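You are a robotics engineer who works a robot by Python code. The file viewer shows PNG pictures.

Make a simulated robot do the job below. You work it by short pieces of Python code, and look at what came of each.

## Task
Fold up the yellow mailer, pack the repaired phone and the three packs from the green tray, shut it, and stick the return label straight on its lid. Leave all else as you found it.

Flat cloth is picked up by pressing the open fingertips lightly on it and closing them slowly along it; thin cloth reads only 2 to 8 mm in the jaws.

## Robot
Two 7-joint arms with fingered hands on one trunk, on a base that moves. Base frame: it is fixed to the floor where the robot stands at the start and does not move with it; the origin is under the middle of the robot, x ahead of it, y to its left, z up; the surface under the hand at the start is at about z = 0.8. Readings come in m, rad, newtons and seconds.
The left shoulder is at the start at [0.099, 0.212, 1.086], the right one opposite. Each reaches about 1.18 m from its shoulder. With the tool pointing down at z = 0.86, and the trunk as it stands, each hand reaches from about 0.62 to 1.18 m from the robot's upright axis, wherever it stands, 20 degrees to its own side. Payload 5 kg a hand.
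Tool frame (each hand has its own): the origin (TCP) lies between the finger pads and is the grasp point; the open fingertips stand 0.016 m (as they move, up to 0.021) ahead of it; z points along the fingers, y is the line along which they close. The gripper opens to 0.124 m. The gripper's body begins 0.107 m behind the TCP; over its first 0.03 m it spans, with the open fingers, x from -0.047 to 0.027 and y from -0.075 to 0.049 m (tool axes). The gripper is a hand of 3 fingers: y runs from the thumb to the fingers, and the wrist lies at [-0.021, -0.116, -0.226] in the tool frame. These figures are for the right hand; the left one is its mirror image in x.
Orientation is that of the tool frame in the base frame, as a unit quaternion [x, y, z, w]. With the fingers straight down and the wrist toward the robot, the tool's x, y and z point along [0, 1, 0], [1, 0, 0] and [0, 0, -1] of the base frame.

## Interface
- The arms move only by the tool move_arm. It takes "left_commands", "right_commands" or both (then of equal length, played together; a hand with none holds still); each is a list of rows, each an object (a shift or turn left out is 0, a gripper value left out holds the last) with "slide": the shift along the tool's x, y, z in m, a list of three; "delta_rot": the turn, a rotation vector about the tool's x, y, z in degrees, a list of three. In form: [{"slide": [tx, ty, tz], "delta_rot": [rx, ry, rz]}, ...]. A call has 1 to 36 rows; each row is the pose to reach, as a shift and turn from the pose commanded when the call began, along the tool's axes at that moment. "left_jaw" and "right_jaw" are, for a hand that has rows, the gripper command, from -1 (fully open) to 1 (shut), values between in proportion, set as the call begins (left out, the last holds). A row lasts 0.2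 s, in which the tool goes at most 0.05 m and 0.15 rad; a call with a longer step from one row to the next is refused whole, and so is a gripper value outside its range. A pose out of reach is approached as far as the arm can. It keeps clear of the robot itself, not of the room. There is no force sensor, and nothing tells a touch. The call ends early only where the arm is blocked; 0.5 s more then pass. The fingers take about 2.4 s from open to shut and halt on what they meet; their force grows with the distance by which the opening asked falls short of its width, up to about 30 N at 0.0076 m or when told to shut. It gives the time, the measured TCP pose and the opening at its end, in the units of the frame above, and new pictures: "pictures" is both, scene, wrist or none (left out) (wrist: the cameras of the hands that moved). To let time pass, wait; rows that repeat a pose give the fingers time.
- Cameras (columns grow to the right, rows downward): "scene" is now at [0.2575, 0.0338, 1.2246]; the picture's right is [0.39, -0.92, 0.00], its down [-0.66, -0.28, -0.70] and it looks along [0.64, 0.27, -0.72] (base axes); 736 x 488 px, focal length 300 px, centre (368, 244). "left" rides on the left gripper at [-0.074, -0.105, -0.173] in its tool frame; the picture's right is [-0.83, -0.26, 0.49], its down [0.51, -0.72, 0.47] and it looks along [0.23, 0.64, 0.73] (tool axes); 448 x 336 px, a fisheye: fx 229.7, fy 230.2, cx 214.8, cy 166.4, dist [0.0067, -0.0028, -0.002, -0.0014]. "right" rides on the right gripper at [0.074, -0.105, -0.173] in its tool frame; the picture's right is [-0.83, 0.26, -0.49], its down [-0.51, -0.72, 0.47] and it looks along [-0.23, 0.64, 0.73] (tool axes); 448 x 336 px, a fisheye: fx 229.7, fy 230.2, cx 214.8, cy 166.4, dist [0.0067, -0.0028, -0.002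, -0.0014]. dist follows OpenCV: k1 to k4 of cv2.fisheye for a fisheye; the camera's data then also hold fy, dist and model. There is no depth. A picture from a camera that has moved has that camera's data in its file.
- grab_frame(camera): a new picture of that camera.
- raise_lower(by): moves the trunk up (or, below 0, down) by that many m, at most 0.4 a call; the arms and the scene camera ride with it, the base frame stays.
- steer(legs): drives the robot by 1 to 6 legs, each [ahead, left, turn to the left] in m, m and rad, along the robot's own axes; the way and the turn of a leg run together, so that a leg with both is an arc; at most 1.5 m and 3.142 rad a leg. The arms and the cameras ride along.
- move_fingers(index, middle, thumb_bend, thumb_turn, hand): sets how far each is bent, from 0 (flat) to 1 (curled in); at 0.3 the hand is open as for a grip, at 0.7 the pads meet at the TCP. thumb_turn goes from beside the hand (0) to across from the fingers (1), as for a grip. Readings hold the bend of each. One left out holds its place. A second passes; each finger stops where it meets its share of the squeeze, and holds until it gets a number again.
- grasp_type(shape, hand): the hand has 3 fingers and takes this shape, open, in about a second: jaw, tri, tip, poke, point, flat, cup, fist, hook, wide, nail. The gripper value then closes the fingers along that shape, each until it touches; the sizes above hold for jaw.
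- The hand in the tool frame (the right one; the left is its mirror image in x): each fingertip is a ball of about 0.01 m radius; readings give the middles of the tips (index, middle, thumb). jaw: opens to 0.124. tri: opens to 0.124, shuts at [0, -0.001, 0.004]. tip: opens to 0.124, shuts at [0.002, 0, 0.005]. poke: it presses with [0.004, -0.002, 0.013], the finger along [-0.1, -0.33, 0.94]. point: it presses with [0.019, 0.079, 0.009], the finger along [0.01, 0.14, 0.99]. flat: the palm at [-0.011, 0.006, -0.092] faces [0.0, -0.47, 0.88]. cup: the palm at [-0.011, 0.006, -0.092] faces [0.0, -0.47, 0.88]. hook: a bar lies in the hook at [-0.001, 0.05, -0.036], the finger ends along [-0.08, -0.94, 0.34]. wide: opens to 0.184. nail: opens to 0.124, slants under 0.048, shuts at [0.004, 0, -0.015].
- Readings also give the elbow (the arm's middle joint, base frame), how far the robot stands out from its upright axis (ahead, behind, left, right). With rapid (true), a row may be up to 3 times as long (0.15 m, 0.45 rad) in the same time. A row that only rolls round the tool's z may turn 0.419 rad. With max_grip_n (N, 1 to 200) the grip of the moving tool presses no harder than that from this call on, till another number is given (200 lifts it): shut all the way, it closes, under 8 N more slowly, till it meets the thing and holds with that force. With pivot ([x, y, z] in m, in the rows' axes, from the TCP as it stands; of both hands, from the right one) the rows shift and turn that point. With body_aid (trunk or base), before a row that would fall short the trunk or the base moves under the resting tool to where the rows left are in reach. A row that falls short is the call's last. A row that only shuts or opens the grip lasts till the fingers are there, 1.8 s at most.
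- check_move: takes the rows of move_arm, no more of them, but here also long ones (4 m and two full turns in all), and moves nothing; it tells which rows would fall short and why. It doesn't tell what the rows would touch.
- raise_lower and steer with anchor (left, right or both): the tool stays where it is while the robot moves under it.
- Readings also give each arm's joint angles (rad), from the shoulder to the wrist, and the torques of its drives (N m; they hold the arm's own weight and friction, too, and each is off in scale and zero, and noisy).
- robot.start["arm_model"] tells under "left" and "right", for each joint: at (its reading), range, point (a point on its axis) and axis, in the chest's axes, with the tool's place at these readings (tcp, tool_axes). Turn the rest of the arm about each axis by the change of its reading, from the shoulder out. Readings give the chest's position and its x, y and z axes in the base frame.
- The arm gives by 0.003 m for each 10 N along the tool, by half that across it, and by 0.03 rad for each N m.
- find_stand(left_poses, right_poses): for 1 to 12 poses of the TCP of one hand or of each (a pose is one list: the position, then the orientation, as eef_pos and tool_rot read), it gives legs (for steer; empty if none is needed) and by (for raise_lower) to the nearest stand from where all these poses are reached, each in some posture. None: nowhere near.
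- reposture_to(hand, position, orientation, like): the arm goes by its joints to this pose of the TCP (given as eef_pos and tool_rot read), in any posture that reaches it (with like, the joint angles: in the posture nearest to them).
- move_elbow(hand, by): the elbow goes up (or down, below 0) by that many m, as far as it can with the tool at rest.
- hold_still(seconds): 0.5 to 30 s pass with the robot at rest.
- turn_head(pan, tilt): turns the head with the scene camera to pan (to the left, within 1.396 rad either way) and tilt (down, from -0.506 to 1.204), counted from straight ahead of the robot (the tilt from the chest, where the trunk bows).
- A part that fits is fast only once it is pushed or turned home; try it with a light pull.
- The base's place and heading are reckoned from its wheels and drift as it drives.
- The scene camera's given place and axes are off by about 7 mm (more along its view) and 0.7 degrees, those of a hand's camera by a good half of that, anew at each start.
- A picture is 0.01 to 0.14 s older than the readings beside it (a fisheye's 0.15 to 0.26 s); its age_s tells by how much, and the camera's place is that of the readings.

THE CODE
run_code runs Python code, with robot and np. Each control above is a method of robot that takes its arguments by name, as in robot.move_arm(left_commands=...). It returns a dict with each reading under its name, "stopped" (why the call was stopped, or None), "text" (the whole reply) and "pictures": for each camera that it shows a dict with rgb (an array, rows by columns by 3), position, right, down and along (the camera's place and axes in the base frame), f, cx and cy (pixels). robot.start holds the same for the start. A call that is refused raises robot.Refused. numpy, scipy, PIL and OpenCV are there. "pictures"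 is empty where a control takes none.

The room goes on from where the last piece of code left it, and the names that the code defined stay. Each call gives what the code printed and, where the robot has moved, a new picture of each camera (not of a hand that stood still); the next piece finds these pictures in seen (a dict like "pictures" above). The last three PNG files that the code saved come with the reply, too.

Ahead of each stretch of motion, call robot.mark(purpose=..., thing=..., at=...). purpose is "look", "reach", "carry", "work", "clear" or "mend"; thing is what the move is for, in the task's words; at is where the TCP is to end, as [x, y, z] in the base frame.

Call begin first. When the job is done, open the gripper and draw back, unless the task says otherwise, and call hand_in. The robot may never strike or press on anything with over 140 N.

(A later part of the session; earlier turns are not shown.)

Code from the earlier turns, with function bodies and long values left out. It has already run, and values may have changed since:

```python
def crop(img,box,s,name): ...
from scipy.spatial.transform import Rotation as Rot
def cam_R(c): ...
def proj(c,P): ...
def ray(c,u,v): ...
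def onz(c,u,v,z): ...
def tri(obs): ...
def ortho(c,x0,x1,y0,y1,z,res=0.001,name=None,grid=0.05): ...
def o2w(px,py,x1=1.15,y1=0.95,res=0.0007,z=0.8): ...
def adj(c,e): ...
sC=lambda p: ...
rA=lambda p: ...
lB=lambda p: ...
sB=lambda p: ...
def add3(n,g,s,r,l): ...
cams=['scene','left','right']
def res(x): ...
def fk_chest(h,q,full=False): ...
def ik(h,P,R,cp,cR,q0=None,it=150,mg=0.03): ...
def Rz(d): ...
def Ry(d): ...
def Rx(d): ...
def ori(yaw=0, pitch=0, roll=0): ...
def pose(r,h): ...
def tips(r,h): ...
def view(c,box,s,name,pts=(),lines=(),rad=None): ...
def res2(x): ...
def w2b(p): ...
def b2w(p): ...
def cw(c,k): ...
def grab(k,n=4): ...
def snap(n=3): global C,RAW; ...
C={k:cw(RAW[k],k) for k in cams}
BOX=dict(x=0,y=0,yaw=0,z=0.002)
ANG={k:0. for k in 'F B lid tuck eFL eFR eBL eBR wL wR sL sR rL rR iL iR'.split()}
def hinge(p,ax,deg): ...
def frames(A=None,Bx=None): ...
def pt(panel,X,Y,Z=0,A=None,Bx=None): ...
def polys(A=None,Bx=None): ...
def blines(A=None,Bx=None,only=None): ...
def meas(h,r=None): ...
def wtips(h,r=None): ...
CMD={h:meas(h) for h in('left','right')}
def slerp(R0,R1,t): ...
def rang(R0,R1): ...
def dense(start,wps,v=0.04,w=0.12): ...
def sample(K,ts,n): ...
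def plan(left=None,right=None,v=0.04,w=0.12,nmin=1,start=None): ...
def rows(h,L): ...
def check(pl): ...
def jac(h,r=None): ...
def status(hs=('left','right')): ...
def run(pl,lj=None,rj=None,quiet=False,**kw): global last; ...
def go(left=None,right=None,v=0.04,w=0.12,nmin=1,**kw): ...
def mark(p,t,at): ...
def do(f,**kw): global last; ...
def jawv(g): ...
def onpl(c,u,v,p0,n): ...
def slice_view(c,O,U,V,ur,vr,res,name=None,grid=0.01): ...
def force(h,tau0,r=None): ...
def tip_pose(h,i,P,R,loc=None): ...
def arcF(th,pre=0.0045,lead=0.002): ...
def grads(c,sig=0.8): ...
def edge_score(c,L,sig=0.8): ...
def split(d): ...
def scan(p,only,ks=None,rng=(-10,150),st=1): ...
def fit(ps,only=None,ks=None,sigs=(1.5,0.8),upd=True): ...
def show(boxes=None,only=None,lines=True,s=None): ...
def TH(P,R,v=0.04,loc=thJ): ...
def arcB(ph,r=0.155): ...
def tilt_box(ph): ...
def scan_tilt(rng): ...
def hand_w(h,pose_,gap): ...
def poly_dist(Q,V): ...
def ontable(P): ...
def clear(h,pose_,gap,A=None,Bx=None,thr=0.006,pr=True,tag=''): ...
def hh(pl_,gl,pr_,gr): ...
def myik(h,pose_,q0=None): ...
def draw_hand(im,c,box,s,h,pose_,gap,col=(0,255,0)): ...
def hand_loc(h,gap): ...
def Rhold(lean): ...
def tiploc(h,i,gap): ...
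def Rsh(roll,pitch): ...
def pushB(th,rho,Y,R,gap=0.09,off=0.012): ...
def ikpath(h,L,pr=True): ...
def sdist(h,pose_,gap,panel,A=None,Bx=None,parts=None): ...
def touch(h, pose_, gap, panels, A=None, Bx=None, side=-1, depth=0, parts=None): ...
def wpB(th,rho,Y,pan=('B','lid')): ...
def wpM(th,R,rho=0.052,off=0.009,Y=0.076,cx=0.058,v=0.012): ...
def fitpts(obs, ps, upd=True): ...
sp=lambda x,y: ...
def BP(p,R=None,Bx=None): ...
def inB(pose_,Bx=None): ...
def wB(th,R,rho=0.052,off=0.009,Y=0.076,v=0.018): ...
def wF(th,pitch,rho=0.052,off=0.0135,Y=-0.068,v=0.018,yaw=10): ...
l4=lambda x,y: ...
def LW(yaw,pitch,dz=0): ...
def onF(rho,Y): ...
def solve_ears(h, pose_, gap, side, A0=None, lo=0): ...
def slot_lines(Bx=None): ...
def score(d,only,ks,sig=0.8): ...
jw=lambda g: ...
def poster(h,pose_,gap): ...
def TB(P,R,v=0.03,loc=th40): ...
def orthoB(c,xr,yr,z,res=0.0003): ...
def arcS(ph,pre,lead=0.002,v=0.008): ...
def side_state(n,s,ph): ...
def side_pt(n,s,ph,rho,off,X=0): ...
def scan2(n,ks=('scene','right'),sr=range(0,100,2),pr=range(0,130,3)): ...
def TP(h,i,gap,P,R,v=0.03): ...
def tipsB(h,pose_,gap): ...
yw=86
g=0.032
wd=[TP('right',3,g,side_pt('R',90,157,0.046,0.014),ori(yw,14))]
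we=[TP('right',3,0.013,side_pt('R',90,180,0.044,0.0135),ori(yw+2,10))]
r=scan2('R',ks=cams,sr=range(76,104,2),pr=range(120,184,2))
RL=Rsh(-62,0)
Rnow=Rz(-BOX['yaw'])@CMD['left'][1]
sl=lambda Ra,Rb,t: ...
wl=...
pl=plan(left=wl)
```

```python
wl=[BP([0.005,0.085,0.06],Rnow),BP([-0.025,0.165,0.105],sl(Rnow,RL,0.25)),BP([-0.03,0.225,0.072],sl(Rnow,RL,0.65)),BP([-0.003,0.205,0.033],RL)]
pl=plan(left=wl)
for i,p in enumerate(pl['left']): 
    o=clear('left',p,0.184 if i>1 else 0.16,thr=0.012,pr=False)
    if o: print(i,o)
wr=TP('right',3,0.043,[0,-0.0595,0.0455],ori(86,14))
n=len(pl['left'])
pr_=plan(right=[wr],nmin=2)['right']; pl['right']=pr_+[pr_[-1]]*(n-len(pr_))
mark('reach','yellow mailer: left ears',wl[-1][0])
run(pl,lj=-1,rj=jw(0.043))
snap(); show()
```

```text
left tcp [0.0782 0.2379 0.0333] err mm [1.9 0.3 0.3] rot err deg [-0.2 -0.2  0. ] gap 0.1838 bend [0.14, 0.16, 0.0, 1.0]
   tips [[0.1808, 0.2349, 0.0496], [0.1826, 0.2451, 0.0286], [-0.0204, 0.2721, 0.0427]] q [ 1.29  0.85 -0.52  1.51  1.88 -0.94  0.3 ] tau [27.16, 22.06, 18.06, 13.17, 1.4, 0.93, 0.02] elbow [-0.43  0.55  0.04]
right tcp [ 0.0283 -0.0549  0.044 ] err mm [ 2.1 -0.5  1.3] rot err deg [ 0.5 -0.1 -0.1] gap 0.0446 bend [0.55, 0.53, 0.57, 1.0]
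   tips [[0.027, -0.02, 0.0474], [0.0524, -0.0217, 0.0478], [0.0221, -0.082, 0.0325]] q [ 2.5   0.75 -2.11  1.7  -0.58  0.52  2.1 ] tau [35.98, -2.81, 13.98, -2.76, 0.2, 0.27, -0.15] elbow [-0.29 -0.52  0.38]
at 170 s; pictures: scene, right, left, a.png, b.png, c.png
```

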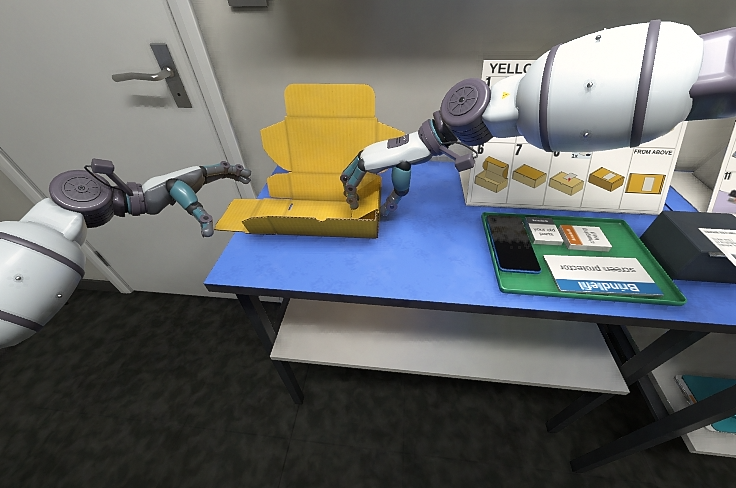

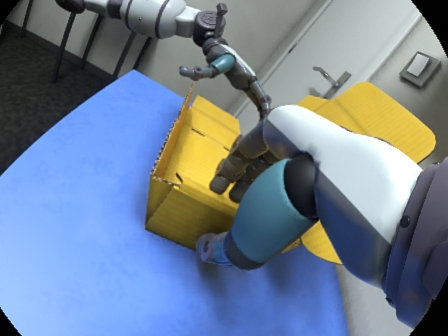

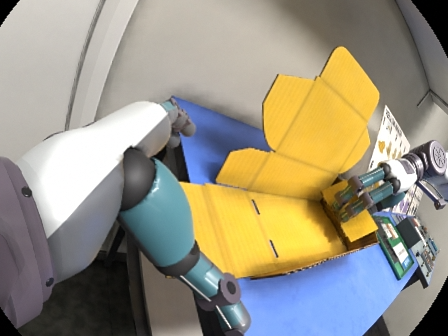

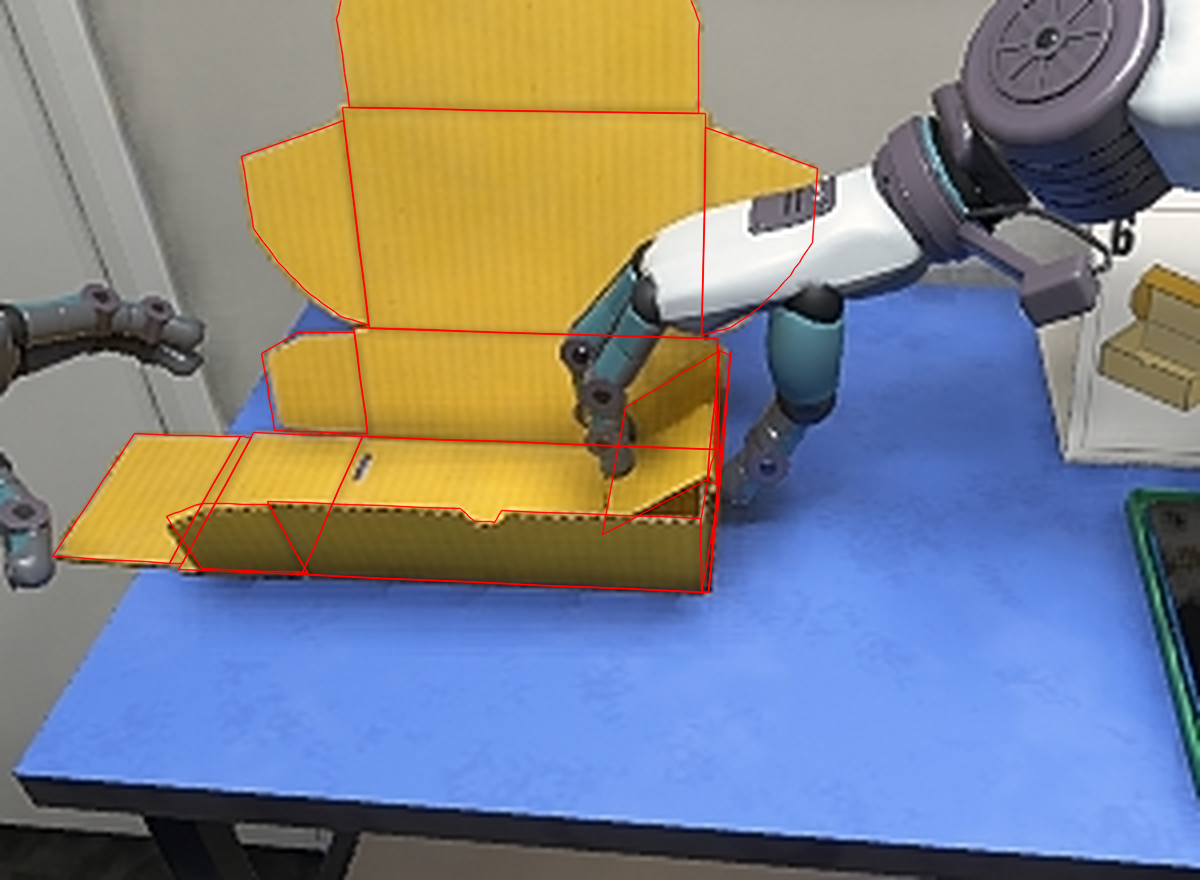

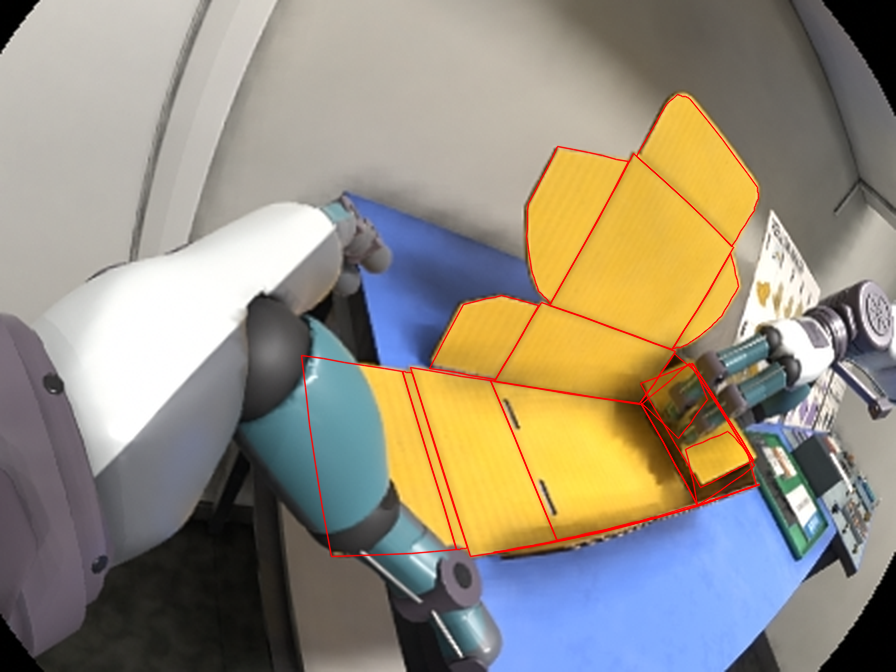

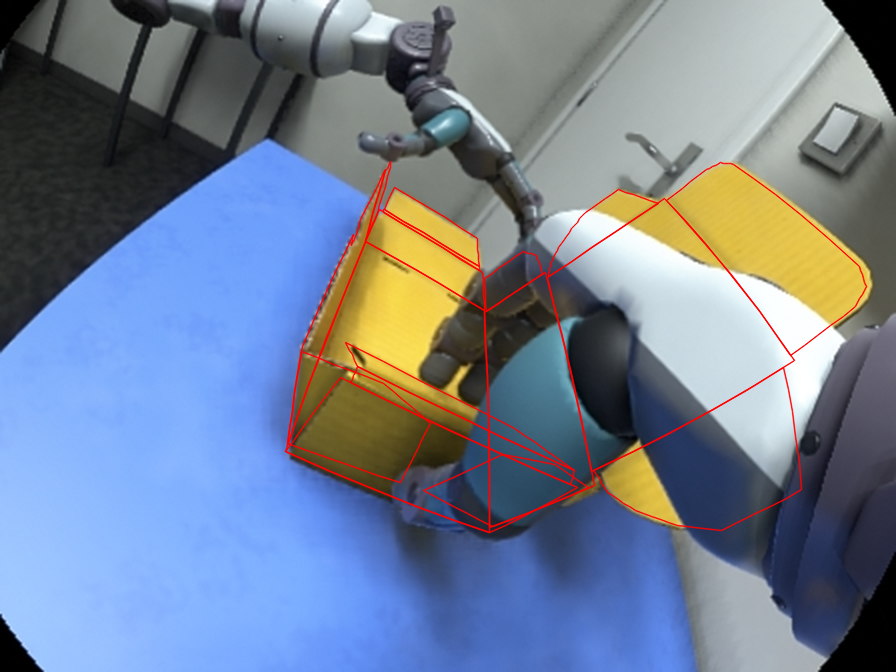

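```python
w1=BP([-0.001,0.134,0.026],RL)
mark('work','yellow mailer: left ears',w1[0])
go(left=[(*w1,0.03)],quiet=True)
go(left=[BP([-0.001,0.132,0.026],RL)],lj=jw(0.036),nmin=9)
snap()
print(scan('eFL',['eFL']),scan('eBL',['eBL']))
ANG.update(eFL=65,eBL=65); print(fit(['eFL','eBL'],['eFL','eBL'],ks=['scene','left'])); show()
```

```text
left tcp [0.0675 0.1633 0.0274] err mm [ 0.7 -1.9  1.4] rot err deg [-0.   0.1  0.2] gap 0.0311 bend [0.57, 0.59, 0.6, 1.0]
   tips [[0.0949, 0.1499, 0.0333], [0.0949, 0.1621, 0.0106], [0.0398, 0.1635, 0.0261]] q [ 1.3   0.81 -0.59  1.61  1.78 -0.84  0.43] tau [27.29, 19.77, 19.73, 13.2, 1.29, 1.28, 0.13] elbow [-0.43  0.54  0.04]
{'scene': (9.0, 11.9), 'left': (19.0, 9.1), 'right': (47.0, 3.4)} {'scene': (1.0, 2.0), 'left': (64.0, 5.3), 'right': (125.0, 6.9)}
{'eFL': 63.8502, 'eBL': 63.6636}
at 174 s; pictures: scene, left, a.png, b.png, c.png
```

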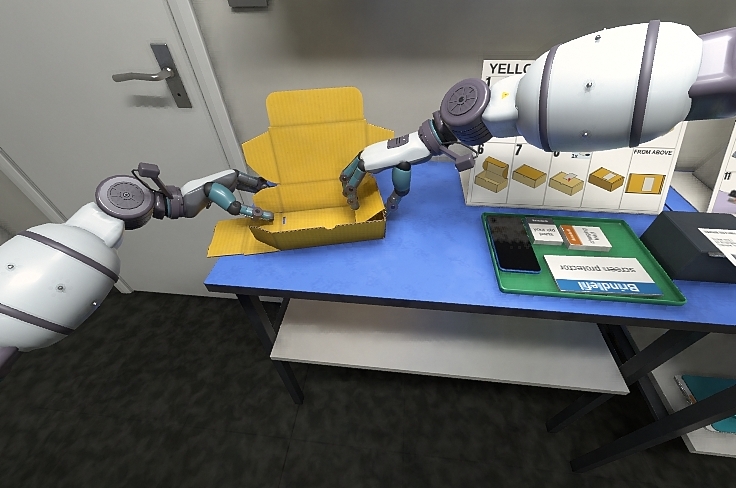

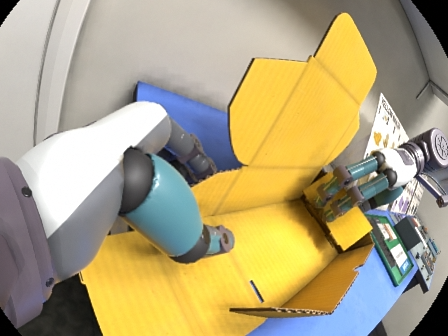

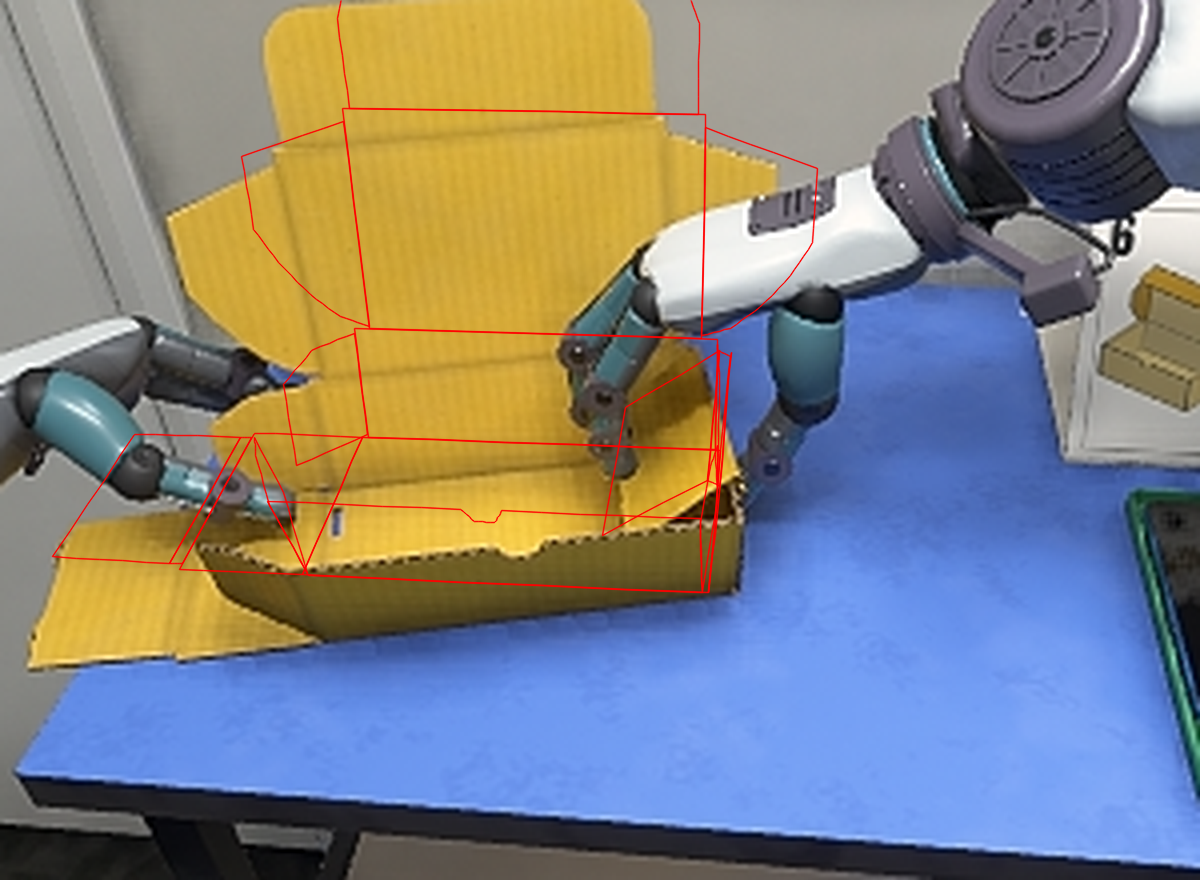

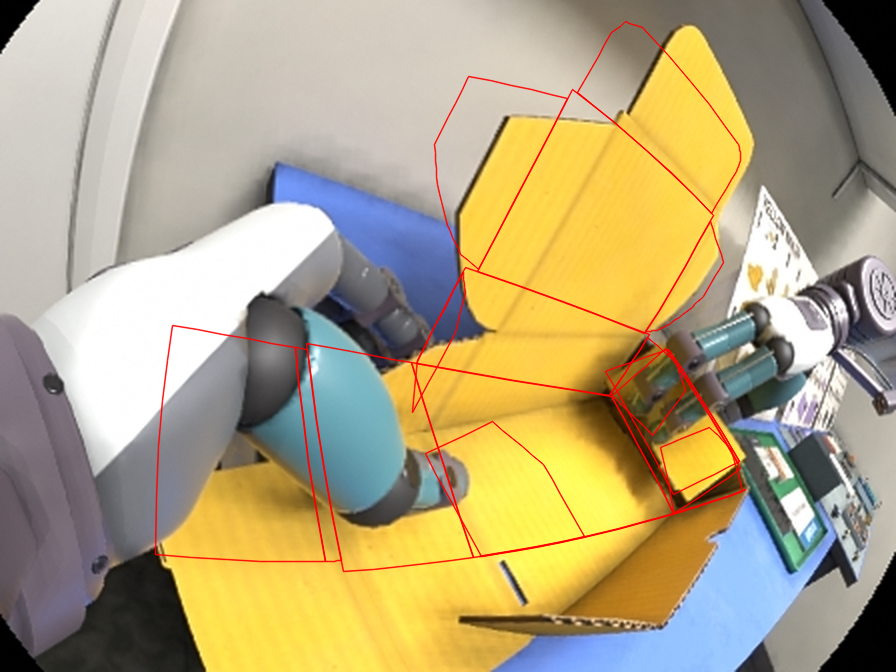

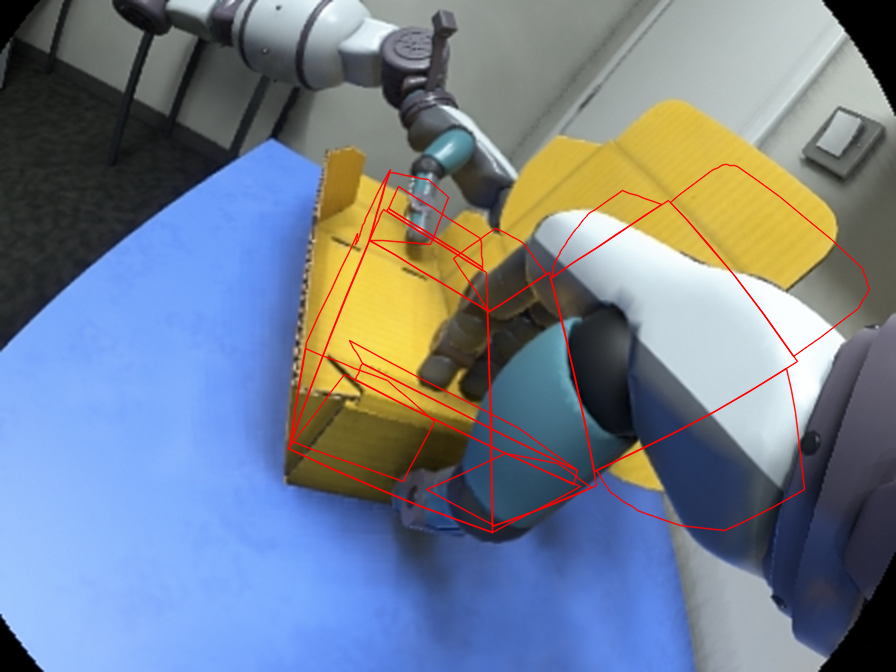

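```python
BOX.update(x=0.022,y=0.03,yaw=4); ANG.update(eFL=35,eBL=10)
only=['base','F','B','lid','wR','wL','tuck','sL','iL']
print(fit(['x','y','yaw'],only,sigs=(4,2.5,1.5)))
print(fit(['x','y','yaw','F','B'],only))
print(scan('eFL',['eFL']),scan('eBL',['eBL']))
print(fit(['eFL','eBL'],['eFL','eBL']))
r=scan2('R',ks=cams,sr=range(70,104,2),pr=range(100,184,2)); print(r); ANG.update(side_state('R',r[1],r[2]))
show()
Q=Rz(BOX['yaw']).T
tB=lambda h:((wtips(h)-[BOX['x'],BOX['y'],0])@Rz(BOX['yaw'])).round(4)
print(tB('left'),tB('right')); status()
```

```text
{'x': 0.0233, 'y': 0.0259, 'yaw': 4.2638}
{'x': 0.0218, 'y': 0.0277, 'yaw': 4.7355, 'F': 74.9182, 'B': 79.5043}
{'scene': (26.0, 18.8), 'left': (31.0, 16.8), 'right': (37.0, 14.8)} {'scene': (-3.0, 11.5), 'left': (-1.0, 9.1), 'right': (3.0, 7.5)}
{'eFL': 33.888, 'eBL': -0.0369}
(np.float64(189.2), 92, 126)
[[0.083  0.1158 0.0333]
 [0.0839 0.1279 0.0106]
 [0.0291 0.1338 0.0261]] [[ 0.0008 -0.0496  0.0473]
 [ 0.0269 -0.0504  0.0487]
 [-0.0091 -0.1124  0.0328]]
left tcp [0.0675 0.1633 0.0274] err mm [ 0.7 -1.9  1.4] rot err deg [-0.   0.1  0.2] gap 0.0311 bend [0.57, 0.59, 0.6, 1.0]
   tips [[0.0949, 0.1499, 0.0333], [0.0949, 0.1621, 0.0106], [0.0398, 0.1635, 0.0261]] q [ 1.3   0.81 -0.59  1.61  1.78 -0.84  0.43] tau [27.29, 19.77, 19.73, 13.2, 1.29, 1.28, 0.13] elbow [-0.43  0.54  0.04]
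right tcp [ 0.0288 -0.0551  0.0438] err mm [ 2.6 -0.7  1.1] rot err deg [ 0.5 -0.3  0.5] gap 0.0467 bend [0.56, 0.51, 0.56, 1.0]
   tips [[0.0267, -0.0217, 0.0473], [0.0528, -0.0204, 0.0487], [0.022, -0.085, 0.0328]] q [ 2.5   0.75 -2.11  1.7  -0.58  0.52  2.1 ] tau [37.65, -3.01, 14.0, -3.61, 0.29, -0.32, 0.17] elbow [-0.28 -0.52  0.38]
at 174 s; pictures: a.png, b.png, c.png
```

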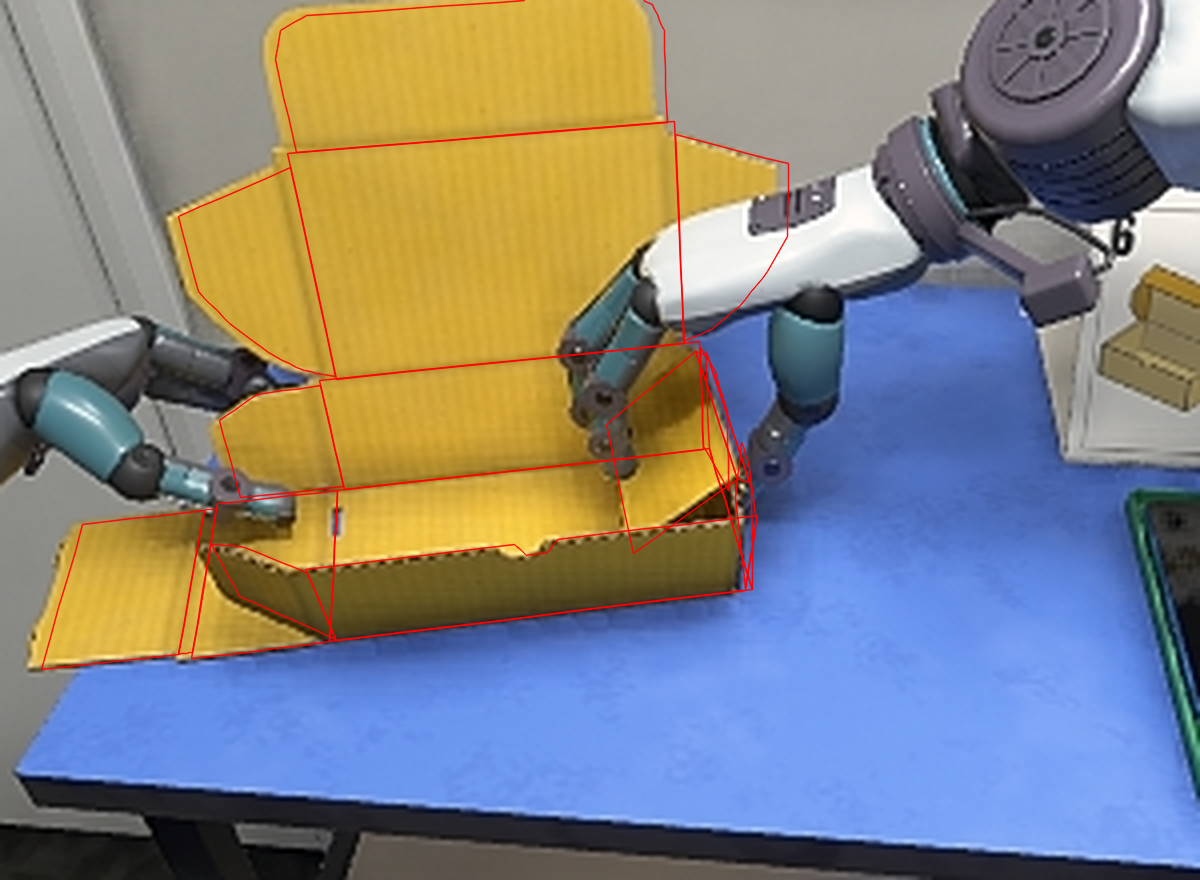

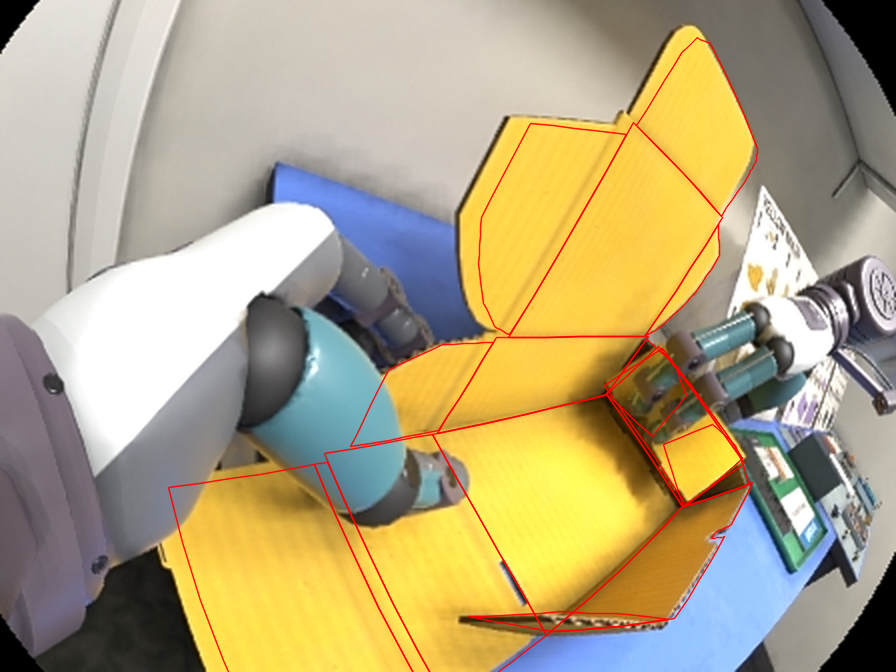

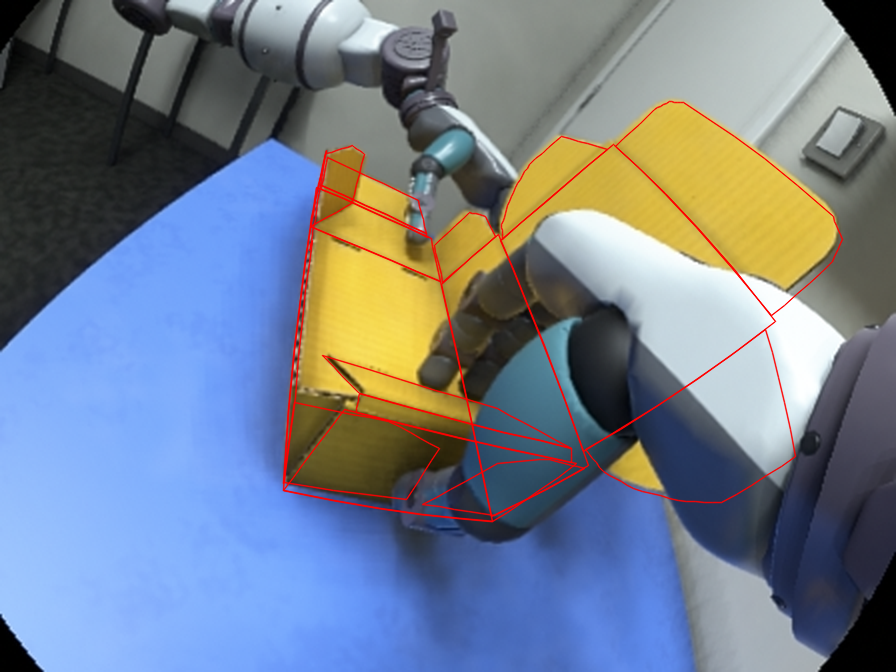

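```python
def mfit(only,ks=None,dx=(0,),dy=(-0.008,0,0.008),dyaw=(0,),extra=()):
    B0=dict(BOX); A0=dict(ANG); res=[]
    for a in dx:
      for b in dy:
        for c in dyaw:
            BOX.update(B0); ANG.update(A0); BOX['x']+=a; BOX['y']+=b; BOX['yaw']+=c
            d=fit(['x','y','yaw']+list(extra),only,ks); res.append((round(float(score({},only,ks or cams,0.8)),1),d))
    res.sort(key=lambda r:-r[0]); BOX.update(B0); ANG.update(A0); A_,B_=split(res[0][1]); ANG.update(A_); BOX.update(B_)
    return res[:3]
print(mfit(only,extra=['F','B']))
print(fit(['eFL','eBL'],['eFL','eBL']))
r=scan2('R',ks=cams,sr=range(70,104,2),pr=range(100,184,2)); print(r); ANG.update(side_state('R',r[1],r[2]))
show(); print(tB('left'),tB('right'))
```

```text
[(993.1, {'x': 0.0215, 'y': 0.0353, 'yaw': 4.3184, 'F': 74.4203, 'B': 79.1382}), (980.1, {'x': 0.0228, 'y': 0.0352, 'yaw': 4.6859, 'F': 73.7733, 'B': 79.3098}), (968.4, {'x': 0.0211, 'y': 0.0309, 'yaw': 4.5631, 'F': 75.4836, 'B': 79.3138})]
{'eFL': 33.2686, 'eBL': 4.1255}
(np.float64(198.3), 86, 132)
[[0.0819 0.1088 0.0333]
 [0.0827 0.1209 0.0106]
 [0.0279 0.1264 0.0261]] [[ 0.0009 -0.0572  0.0473]
 [ 0.027  -0.0578  0.0487]
 [-0.0086 -0.12    0.0328]]
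at 174 s; pictures: a.png, b.png, c.png
```

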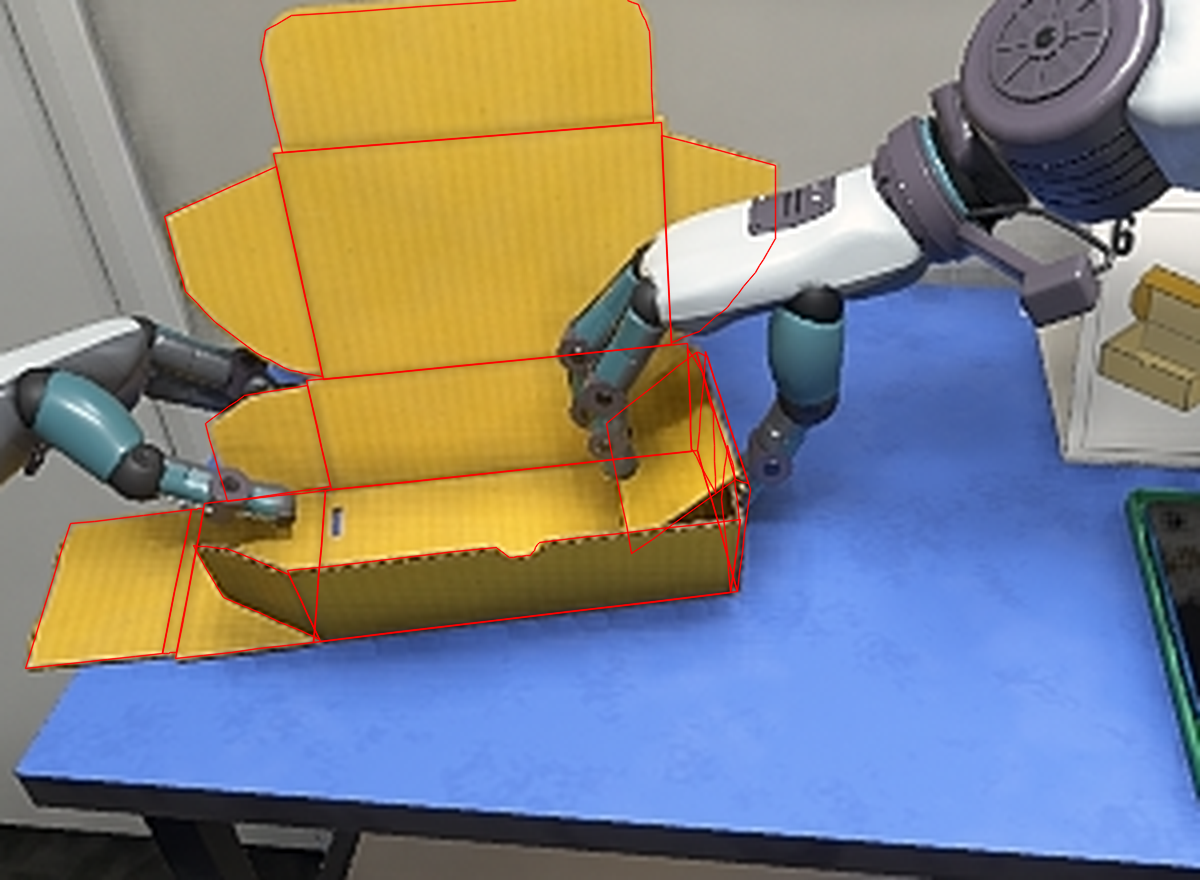

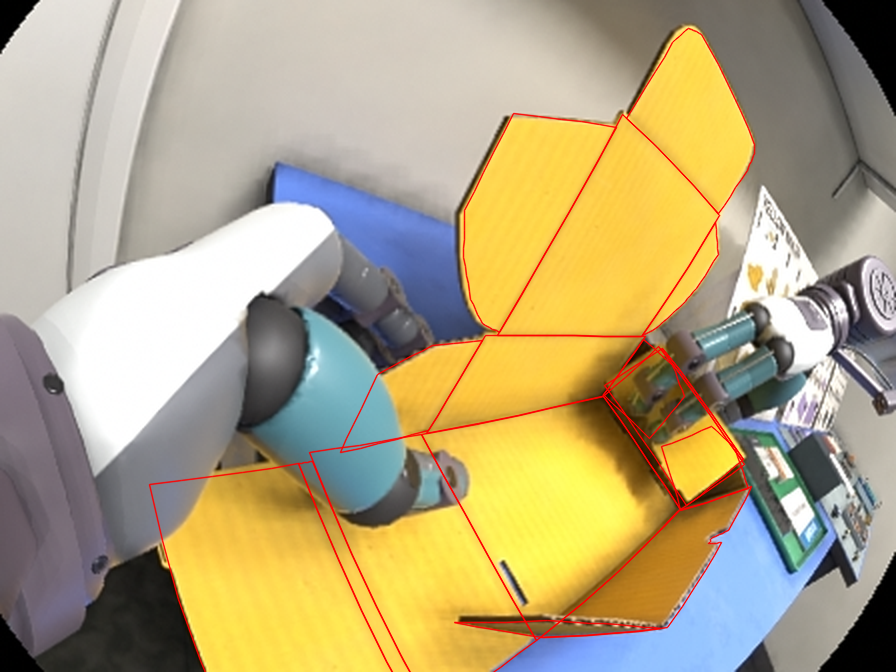

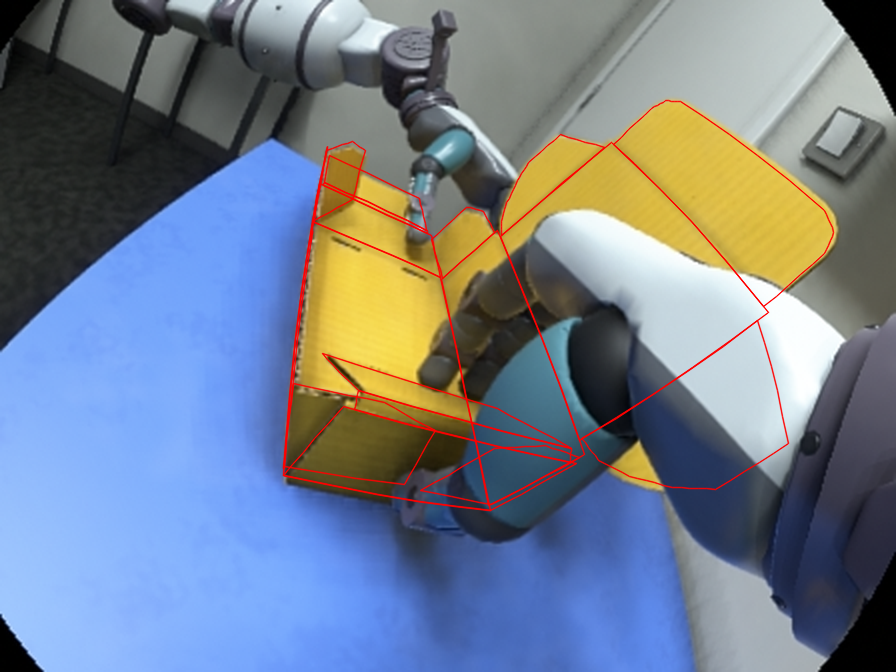

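```python
def minear(h,pose_,g,A,n):
    for e in range(0,100,5):
        o=clear(h,pose_,g,{**A,n:e},thr=0.0,pr=False)
        if not any(n in s for s in o): return e
for roll in (-50,-62,-72):
  for Y,z in ((0.075,0.035),(0.085,0.035),(0.085,0.045),(0.075,0.05)):
    p=BP([0,Y,z],Rsh(roll,0)); A=dict(F=90,B=90)
    e1,e2=minear('left',p,0.129,A,'eFL'),minear('left',p,0.129,A,'eBL')
    print(roll,Y,z,e1,e2,clear('left',p,0.129,{**A,'eFL':e1,'eBL':e2},thr=0.008,pr=False))
    A=dict(F=75,B=79); p=BP([0,Y,z],Rsh(roll,0))
    e1,e2=minear('left',p,0.184,A,'eFL'),minear('left',p,0.184,A,'eBL')
    print('     open',e1,e2,clear('left',p,0.184,{**A,'eFL':e1,'eBL':e2},thr=0.008,pr=False))
```

```text
Traceback (most recent call last):
  File "code85", line 10, in <module>
    print(roll,Y,z,e1,e2,clear('left',p,0.129,{**A,'eFL':e1,'eBL':e2},thr=0.008,pr=False))
                         ~~~~~^^^^^^^^^^^^^^^^^^^^^^^^^^^^^^^^^^^^^^^^^^^^^^^^^^^^^^^^^^^
  File "code26", line 9, in clear
    Pp,Rr,Nn=hand_w(h,pose_,gap); T=frames(A,Bx); out=[]
                                    ~~~~~~^^^^^^
  File "code9", line 16, in frames
    T['eF'+n]=T['F']@hinge((0,s*.105),(s,0,0),A['eF'+n]); T['eB'+n]=T['B']@hinge((0,s*.105),(s,0,0),A['eB'+n])
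                     ~~~~~^^^^^^^^^^^^^^^^^^^^^^^^^^^^^^
  File "code9", line 8, in hinge
    R=Rot.from_rotvec(np.array(ax,float)*np.radians(deg)).as_matrix(); T=np.eye(4); T[:3,:3]=R; p=np.array([p[0],p[1],0.]); T[:3,3]=p-R@p; return T
                                         ~~~~~~~~~~^^^^^
TypeError: loop of ufunc does not support argument 0 of type NoneType which has no callable radians method
at 174 s; pictures: none, as the robot has not moved
```

```python
def minear(h,pose_,g,A,n):
    for e in range(0,100,5):
        o=clear(h,pose_,g,{**A,n:e},thr=0.0,pr=False)
        if not any(n in s for s in o): return e
    return 99
for roll in (-50,-62,-72):
  for Y,z in ((0.075,0.035),(0.085,0.035),(0.085,0.045),(0.075,0.05)):
    p=BP([0,Y,z],Rsh(roll,0)); A=dict(F=90,B=90)
    e1,e2=minear('left',p,0.134,A,'eFL'),minear('left',p,0.134,A,'eBL')
    print(roll,Y,z,e1,e2,clear('left',p,0.134,{**A,'eFL':e1,'eBL':e2},thr=0.008,pr=False))
    A=dict(F=75,B=79)
    e1,e2=minear('left',p,0.184,A,'eFL'),minear('left',p,0.184,A,'eBL')
    print('     open',e1,e2,clear('left',p,0.184,{**A,'eFL':e1,'eBL':e2},thr=0.008,pr=False))
for g in (0.184,0.134):
    Pp,Rr,Nn=hand_w('left',(np.array([0,0.085,0.04]),RL),g)
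    for nm in ['th1','th2','th3','ix1','ix2','ix3','md1','md2','md3']:
        m=Nn==nm; print(g,nm,Pp[m][0].round(3),Pp[m][-1].round(3),Rr[m][[0,-1]].round(4))
```

```text
-50 0.075 0.035 99 99 ['th2-F(out) -6', 'ix2-B(in) -12', 'ix2-lid(in) -6', 'th2-eFL(out) -5', 'ix2-eBL(in) -9', 'ix2-wL(in) -7']
     open 99 99 ['th2-F(out) -6', 'ix2-B(in) -10', 'ix2-lid(out) -5', 'th2-eFL(out) -6', 'ix2-eBL(in) -7', 'ix2-wL(in) -11']
-50 0.085 0.035 99 99 ['th2-F(out) -3', 'ix2-B(in) -11', 'ix2-lid(in) -0', 'th2-eFL(out) -2', 'ix2-eBL(in) -11', 'ix2-wL(in) -4']
     open 50 99 ['th3-F(out) 1', 'ix2-B(out) -4', 'ix2-lid(out) 4', 'th3-eFL(out) 1', 'ix2-eBL(out) -3', 'ix2-wL(in) -7']
-50 0.085 0.045 99 99 ['th2-F(out) -3', 'ix2-B(in) -9', 'ix2-lid(out) -6', 'th2-eFL(out) -2', 'ix2-eBL(in) -6', 'ix2-wL(in) -11']
     open 20 35 ['th3-F(out) 1', 'ix2-B(out) 0', 'ix2-lid(out) 3', 'th2-eFL(out) 0', 'md1-eBL(out) 2', 'ix2-wL(in) -10']
-50 0.075 0.05 99 99 ['th2-F(out) -4', 'ix2-B(out) -7', 'ix2-lid(in) -12', 'th2-eFL(in) -1', 'md2-eBL(in) -1', 'ix2-wL(in) -12']
     open 0 40 ['th3-F(out) -1', 'ix2-B(out) 3', 'ix2-lid(out) -6', 'th3-eFL(out) 1', 'md1-eBL(out) 1', 'ix2-wL(out) -10']
-62 0.075 0.035 99 99 ['th2-F(out) -5', 'ix2-B(in) -12', 'ix2-lid(in) 1', 'th2-eFL(out) -4', 'ix2-eBL(out) -10', 'ix2-wL(in) 0']
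     open 99 99 ['th2-F(out) -1', 'ix2-B(out) -5', 'ix2-lid(out) 3', 'th2-eFL(out) -1', 'ix2-eBL(out) -6', 'ix2-wL(out) -2']
-62 0.085 0.035 99 99 ['th3-F(out) -2', 'ix2-B(out) -8', 'ix2-lid(out) 6', 'th2-eFL(out) -0', 'ix2-eBL(out) -7', 'ix2-wL(in) 3']
     open 40 55 ['th3-F(out) 6', 'ix2-B(out) 2', 'th1-eFL(out) 0', 'ix2-eBL(out) 1', 'ix2-wL(out) 3']
-62 0.085 0.045 99 99 ['th3-F(out) -2', 'ix2-B(out) -8', 'ix2-lid(out) -1', 'th2-eFL(out) -0', 'ix2-eBL(out) -7', 'ix2-wL(in) -5']
     open 40 40 ['th3-F(out) 4', 'ix2-B(out) 2', 'th1-eFL(out) 2', 'ix2-eBL(out) 0', 'ix2-wL(out) -5']
-62 0.075 0.05 99 99 ['th2-F(out) -5', 'ix2-B(in) -9', 'ix2-lid(out) -8', 'th2-eFL(out) -4', 'ix2-eBL(in) -5', 'ix2-wL(in) -12']
     open 99 45 ['th3-F(out) -3', 'ix2-B(out) -2', 'ix2-lid(out) -0', 'th3-eFL(out) -1', 'ix2-eBL(out) 1', 'ix2-wL(in) -10']
-72 0.075 0.035 99 99 ['th2-F(out) -4', 'ix2-B(in) -12', 'ix2-lid(in) 7', 'th2-eFL(in) -3', 'ix2-eBL(in) -11', 'ix2-wL(in) 7']
     open 45 99 ['th3-F(out) 2', 'ix2-B(out) -2', 'th1-eFL(out) 1', 'ix2-eBL(out) -2', 'ix2-wL(out) 6']
-72 0.085 0.035 99 99 ['th3-F(out) -2', 'ix2-B(out) -7', 'th3-eFL(in) -0', 'ix2-eBL(out) -6']
     open 40 50 ['ix2-B(out) 6', 'th1-eFL(out) 4', 'palm-eBL(out) 4']
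-72 0.085 0.045 99 99 ['th3-F(out) -2', 'ix2-B(out) -7', 'ix3-lid(out) 3', 'th3-eFL(in) -0', 'ix2-eBL(out) -6', 'ix2-wL(in) 1']
     open 35 45 ['th3-F(out) 6', 'ix2-B(out) 5', 'th1-eFL(out) 0', 'ix1-eBL(out) 1', 'ix2-wL(out) 2']
-72 0.075 0.05 99 99 ['th2-F(out) -4', 'ix2-B(in) -12', 'ix2-lid(out) -6', 'th2-eFL(in) -3', 'ix2-eBL(in) -10', 'ix2-wL(in) -7']
     open 99 99 ['th3-F(out) -1', 'ix2-B(out) -3', 'ix2-lid(out) 3', 'th3-eFL(out) -0', 'ix2-eBL(out) -2', 'ix2-wL(in) -7']
0.184 th1 [-0.073  0.143  0.071] [-0.04   0.179  0.092] [0.017 0.02 ]
0.184 th2 [-0.089  0.12   0.059] [-0.073  0.143  0.071] [0.012 0.014]
0.184 th3 [-0.101  0.103  0.049] [-0.089  0.12   0.059] [0.0115 0.012 ]
0.184 ix1 [0.07  0.127 0.071] [0.038 0.154 0.086] [0.0115 0.013 ]
0.184 ix2 [0.091 0.109 0.062] [0.07  0.127 0.071] [0.01   0.0115]
0.184 ix3 [0.104 0.098 0.056] [0.091 0.109 0.062] [0.009 0.01 ]
0.184 md1 [0.078 0.14  0.048] [0.046 0.166 0.062] [0.0115 0.013 ]
0.184 md2 [0.098 0.122 0.039] [0.078 0.14  0.048] [0.01   0.0115]
0.184 md3 [0.104 0.109 0.035] [0.091 0.121 0.041] [0.009 0.01 ]
0.134 th1 [-0.068  0.135  0.067] [-0.04   0.179  0.092] [0.017 0.02 ]
0.134 th2 [-0.074  0.106  0.051] [-0.068  0.135  0.067] [0.012 0.014]
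0.134 th3 [-0.077  0.086  0.04 ] [-0.074  0.106  0.051] [0.0115 0.012 ]
0.134 ix1 [0.059 0.119 0.067] [0.038 0.154 0.086] [0.0115 0.013 ]
0.134 ix2 [0.071 0.097 0.056] [0.059 0.119 0.067] [0.01   0.0115]
0.134 ix3 [0.076 0.08  0.047] [0.071 0.097 0.056] [0.009 0.01 ]
0.134 md1 [0.067 0.132 0.043] [0.046 0.166 0.062] [0.0115 0.013 ]
0.134 md2 [0.074 0.109 0.033] [0.067 0.132 0.043] [0.01   0.0115]
0.134 md3 [0.076 0.092 0.025] [0.071 0.109 0.034] [0.009 0.01 ]
at 174 s; pictures: none, as the robot has not moved
```

```python
RLy=Rz(9)@RL
Rc=inB(CMD['left'])[1]
wl=[(*BP([0.06,0.185,0.032],Rc),0.025),(*BP([0.0,0.19,0.028],RLy),0.012)]
pl=plan(left=wl,nmin=9); n=len(pl['left']); print(n)
wr=(CMD['right'][0]+[0,0,-0.0065],CMD['right'][1])
pr_=plan(right=[wr],nmin=2)['right']; pl['right']=pr_+[pr_[-1]]*(n-len(pr_))
mark('mend','yellow mailer: left ears',wl[-1][0])
run(pl,lj=-1)
snap(); print(mfit(only,dy=(-0.005,0.003),dyaw=(0,-3),extra=['F','B'])); print(fit(['eFL','eBL'],['eFL','eBL'])); show()
```

```text
9
left tcp [0.0088 0.2237 0.0273] err mm [ 1.6 -1.  -0.7] rot err deg [ 0.1 -0.2 -0. ] gap 0.1841 bend [0.14, 0.16, 0.0, 1.0]
   tips [[0.1046, 0.259, 0.0449], [0.1013, 0.2688, 0.0233], [-0.0956, 0.2176, 0.037]] q [ 1.07  1.1  -0.57  1.98  1.22 -0.48  1.19] tau [19.61, 28.52, 20.77, 10.57, 0.01, 1.82, 0.06] elbow [-0.53  0.62  0.09]
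right tcp [ 0.0273 -0.0555  0.0436] err mm [ 1.1 -1.1  7.4] rot err deg [ 0.6 -0.5  0.5] gap 0.0477 bend [0.55, 0.51, 0.56, 1.0]
   tips [[0.0252, -0.0221, 0.0472], [0.0521, -0.0196, 0.0495], [0.0203, -0.0844, 0.0334]] q [ 2.5   0.75 -2.1   1.7  -0.58  0.52  2.09] tau [30.88, -4.14, 9.02, -3.27, -0.54, -0.18, 0.04] elbow [-0.29 -0.52  0.38]
[(1017.5, {'x': 0.0222, 'y': 0.0329, 'yaw': 4.3192, 'F': 73.8352, 'B': 78.5384}), (1015.3, {'x': 0.0221, 'y': 0.0329, 'yaw': 4.2466, 'F': 74.0745, 'B': 78.4195}), (1010.3, {'x': 0.022, 'y': 0.033, 'yaw': 4.3419, 'F': 75.7448, 'B': 78.4209})]
{'eFL': 32.7742, 'eBL': 3.5421}
at 177 s; pictures: scene, left, a.png, b.png, c.png
```

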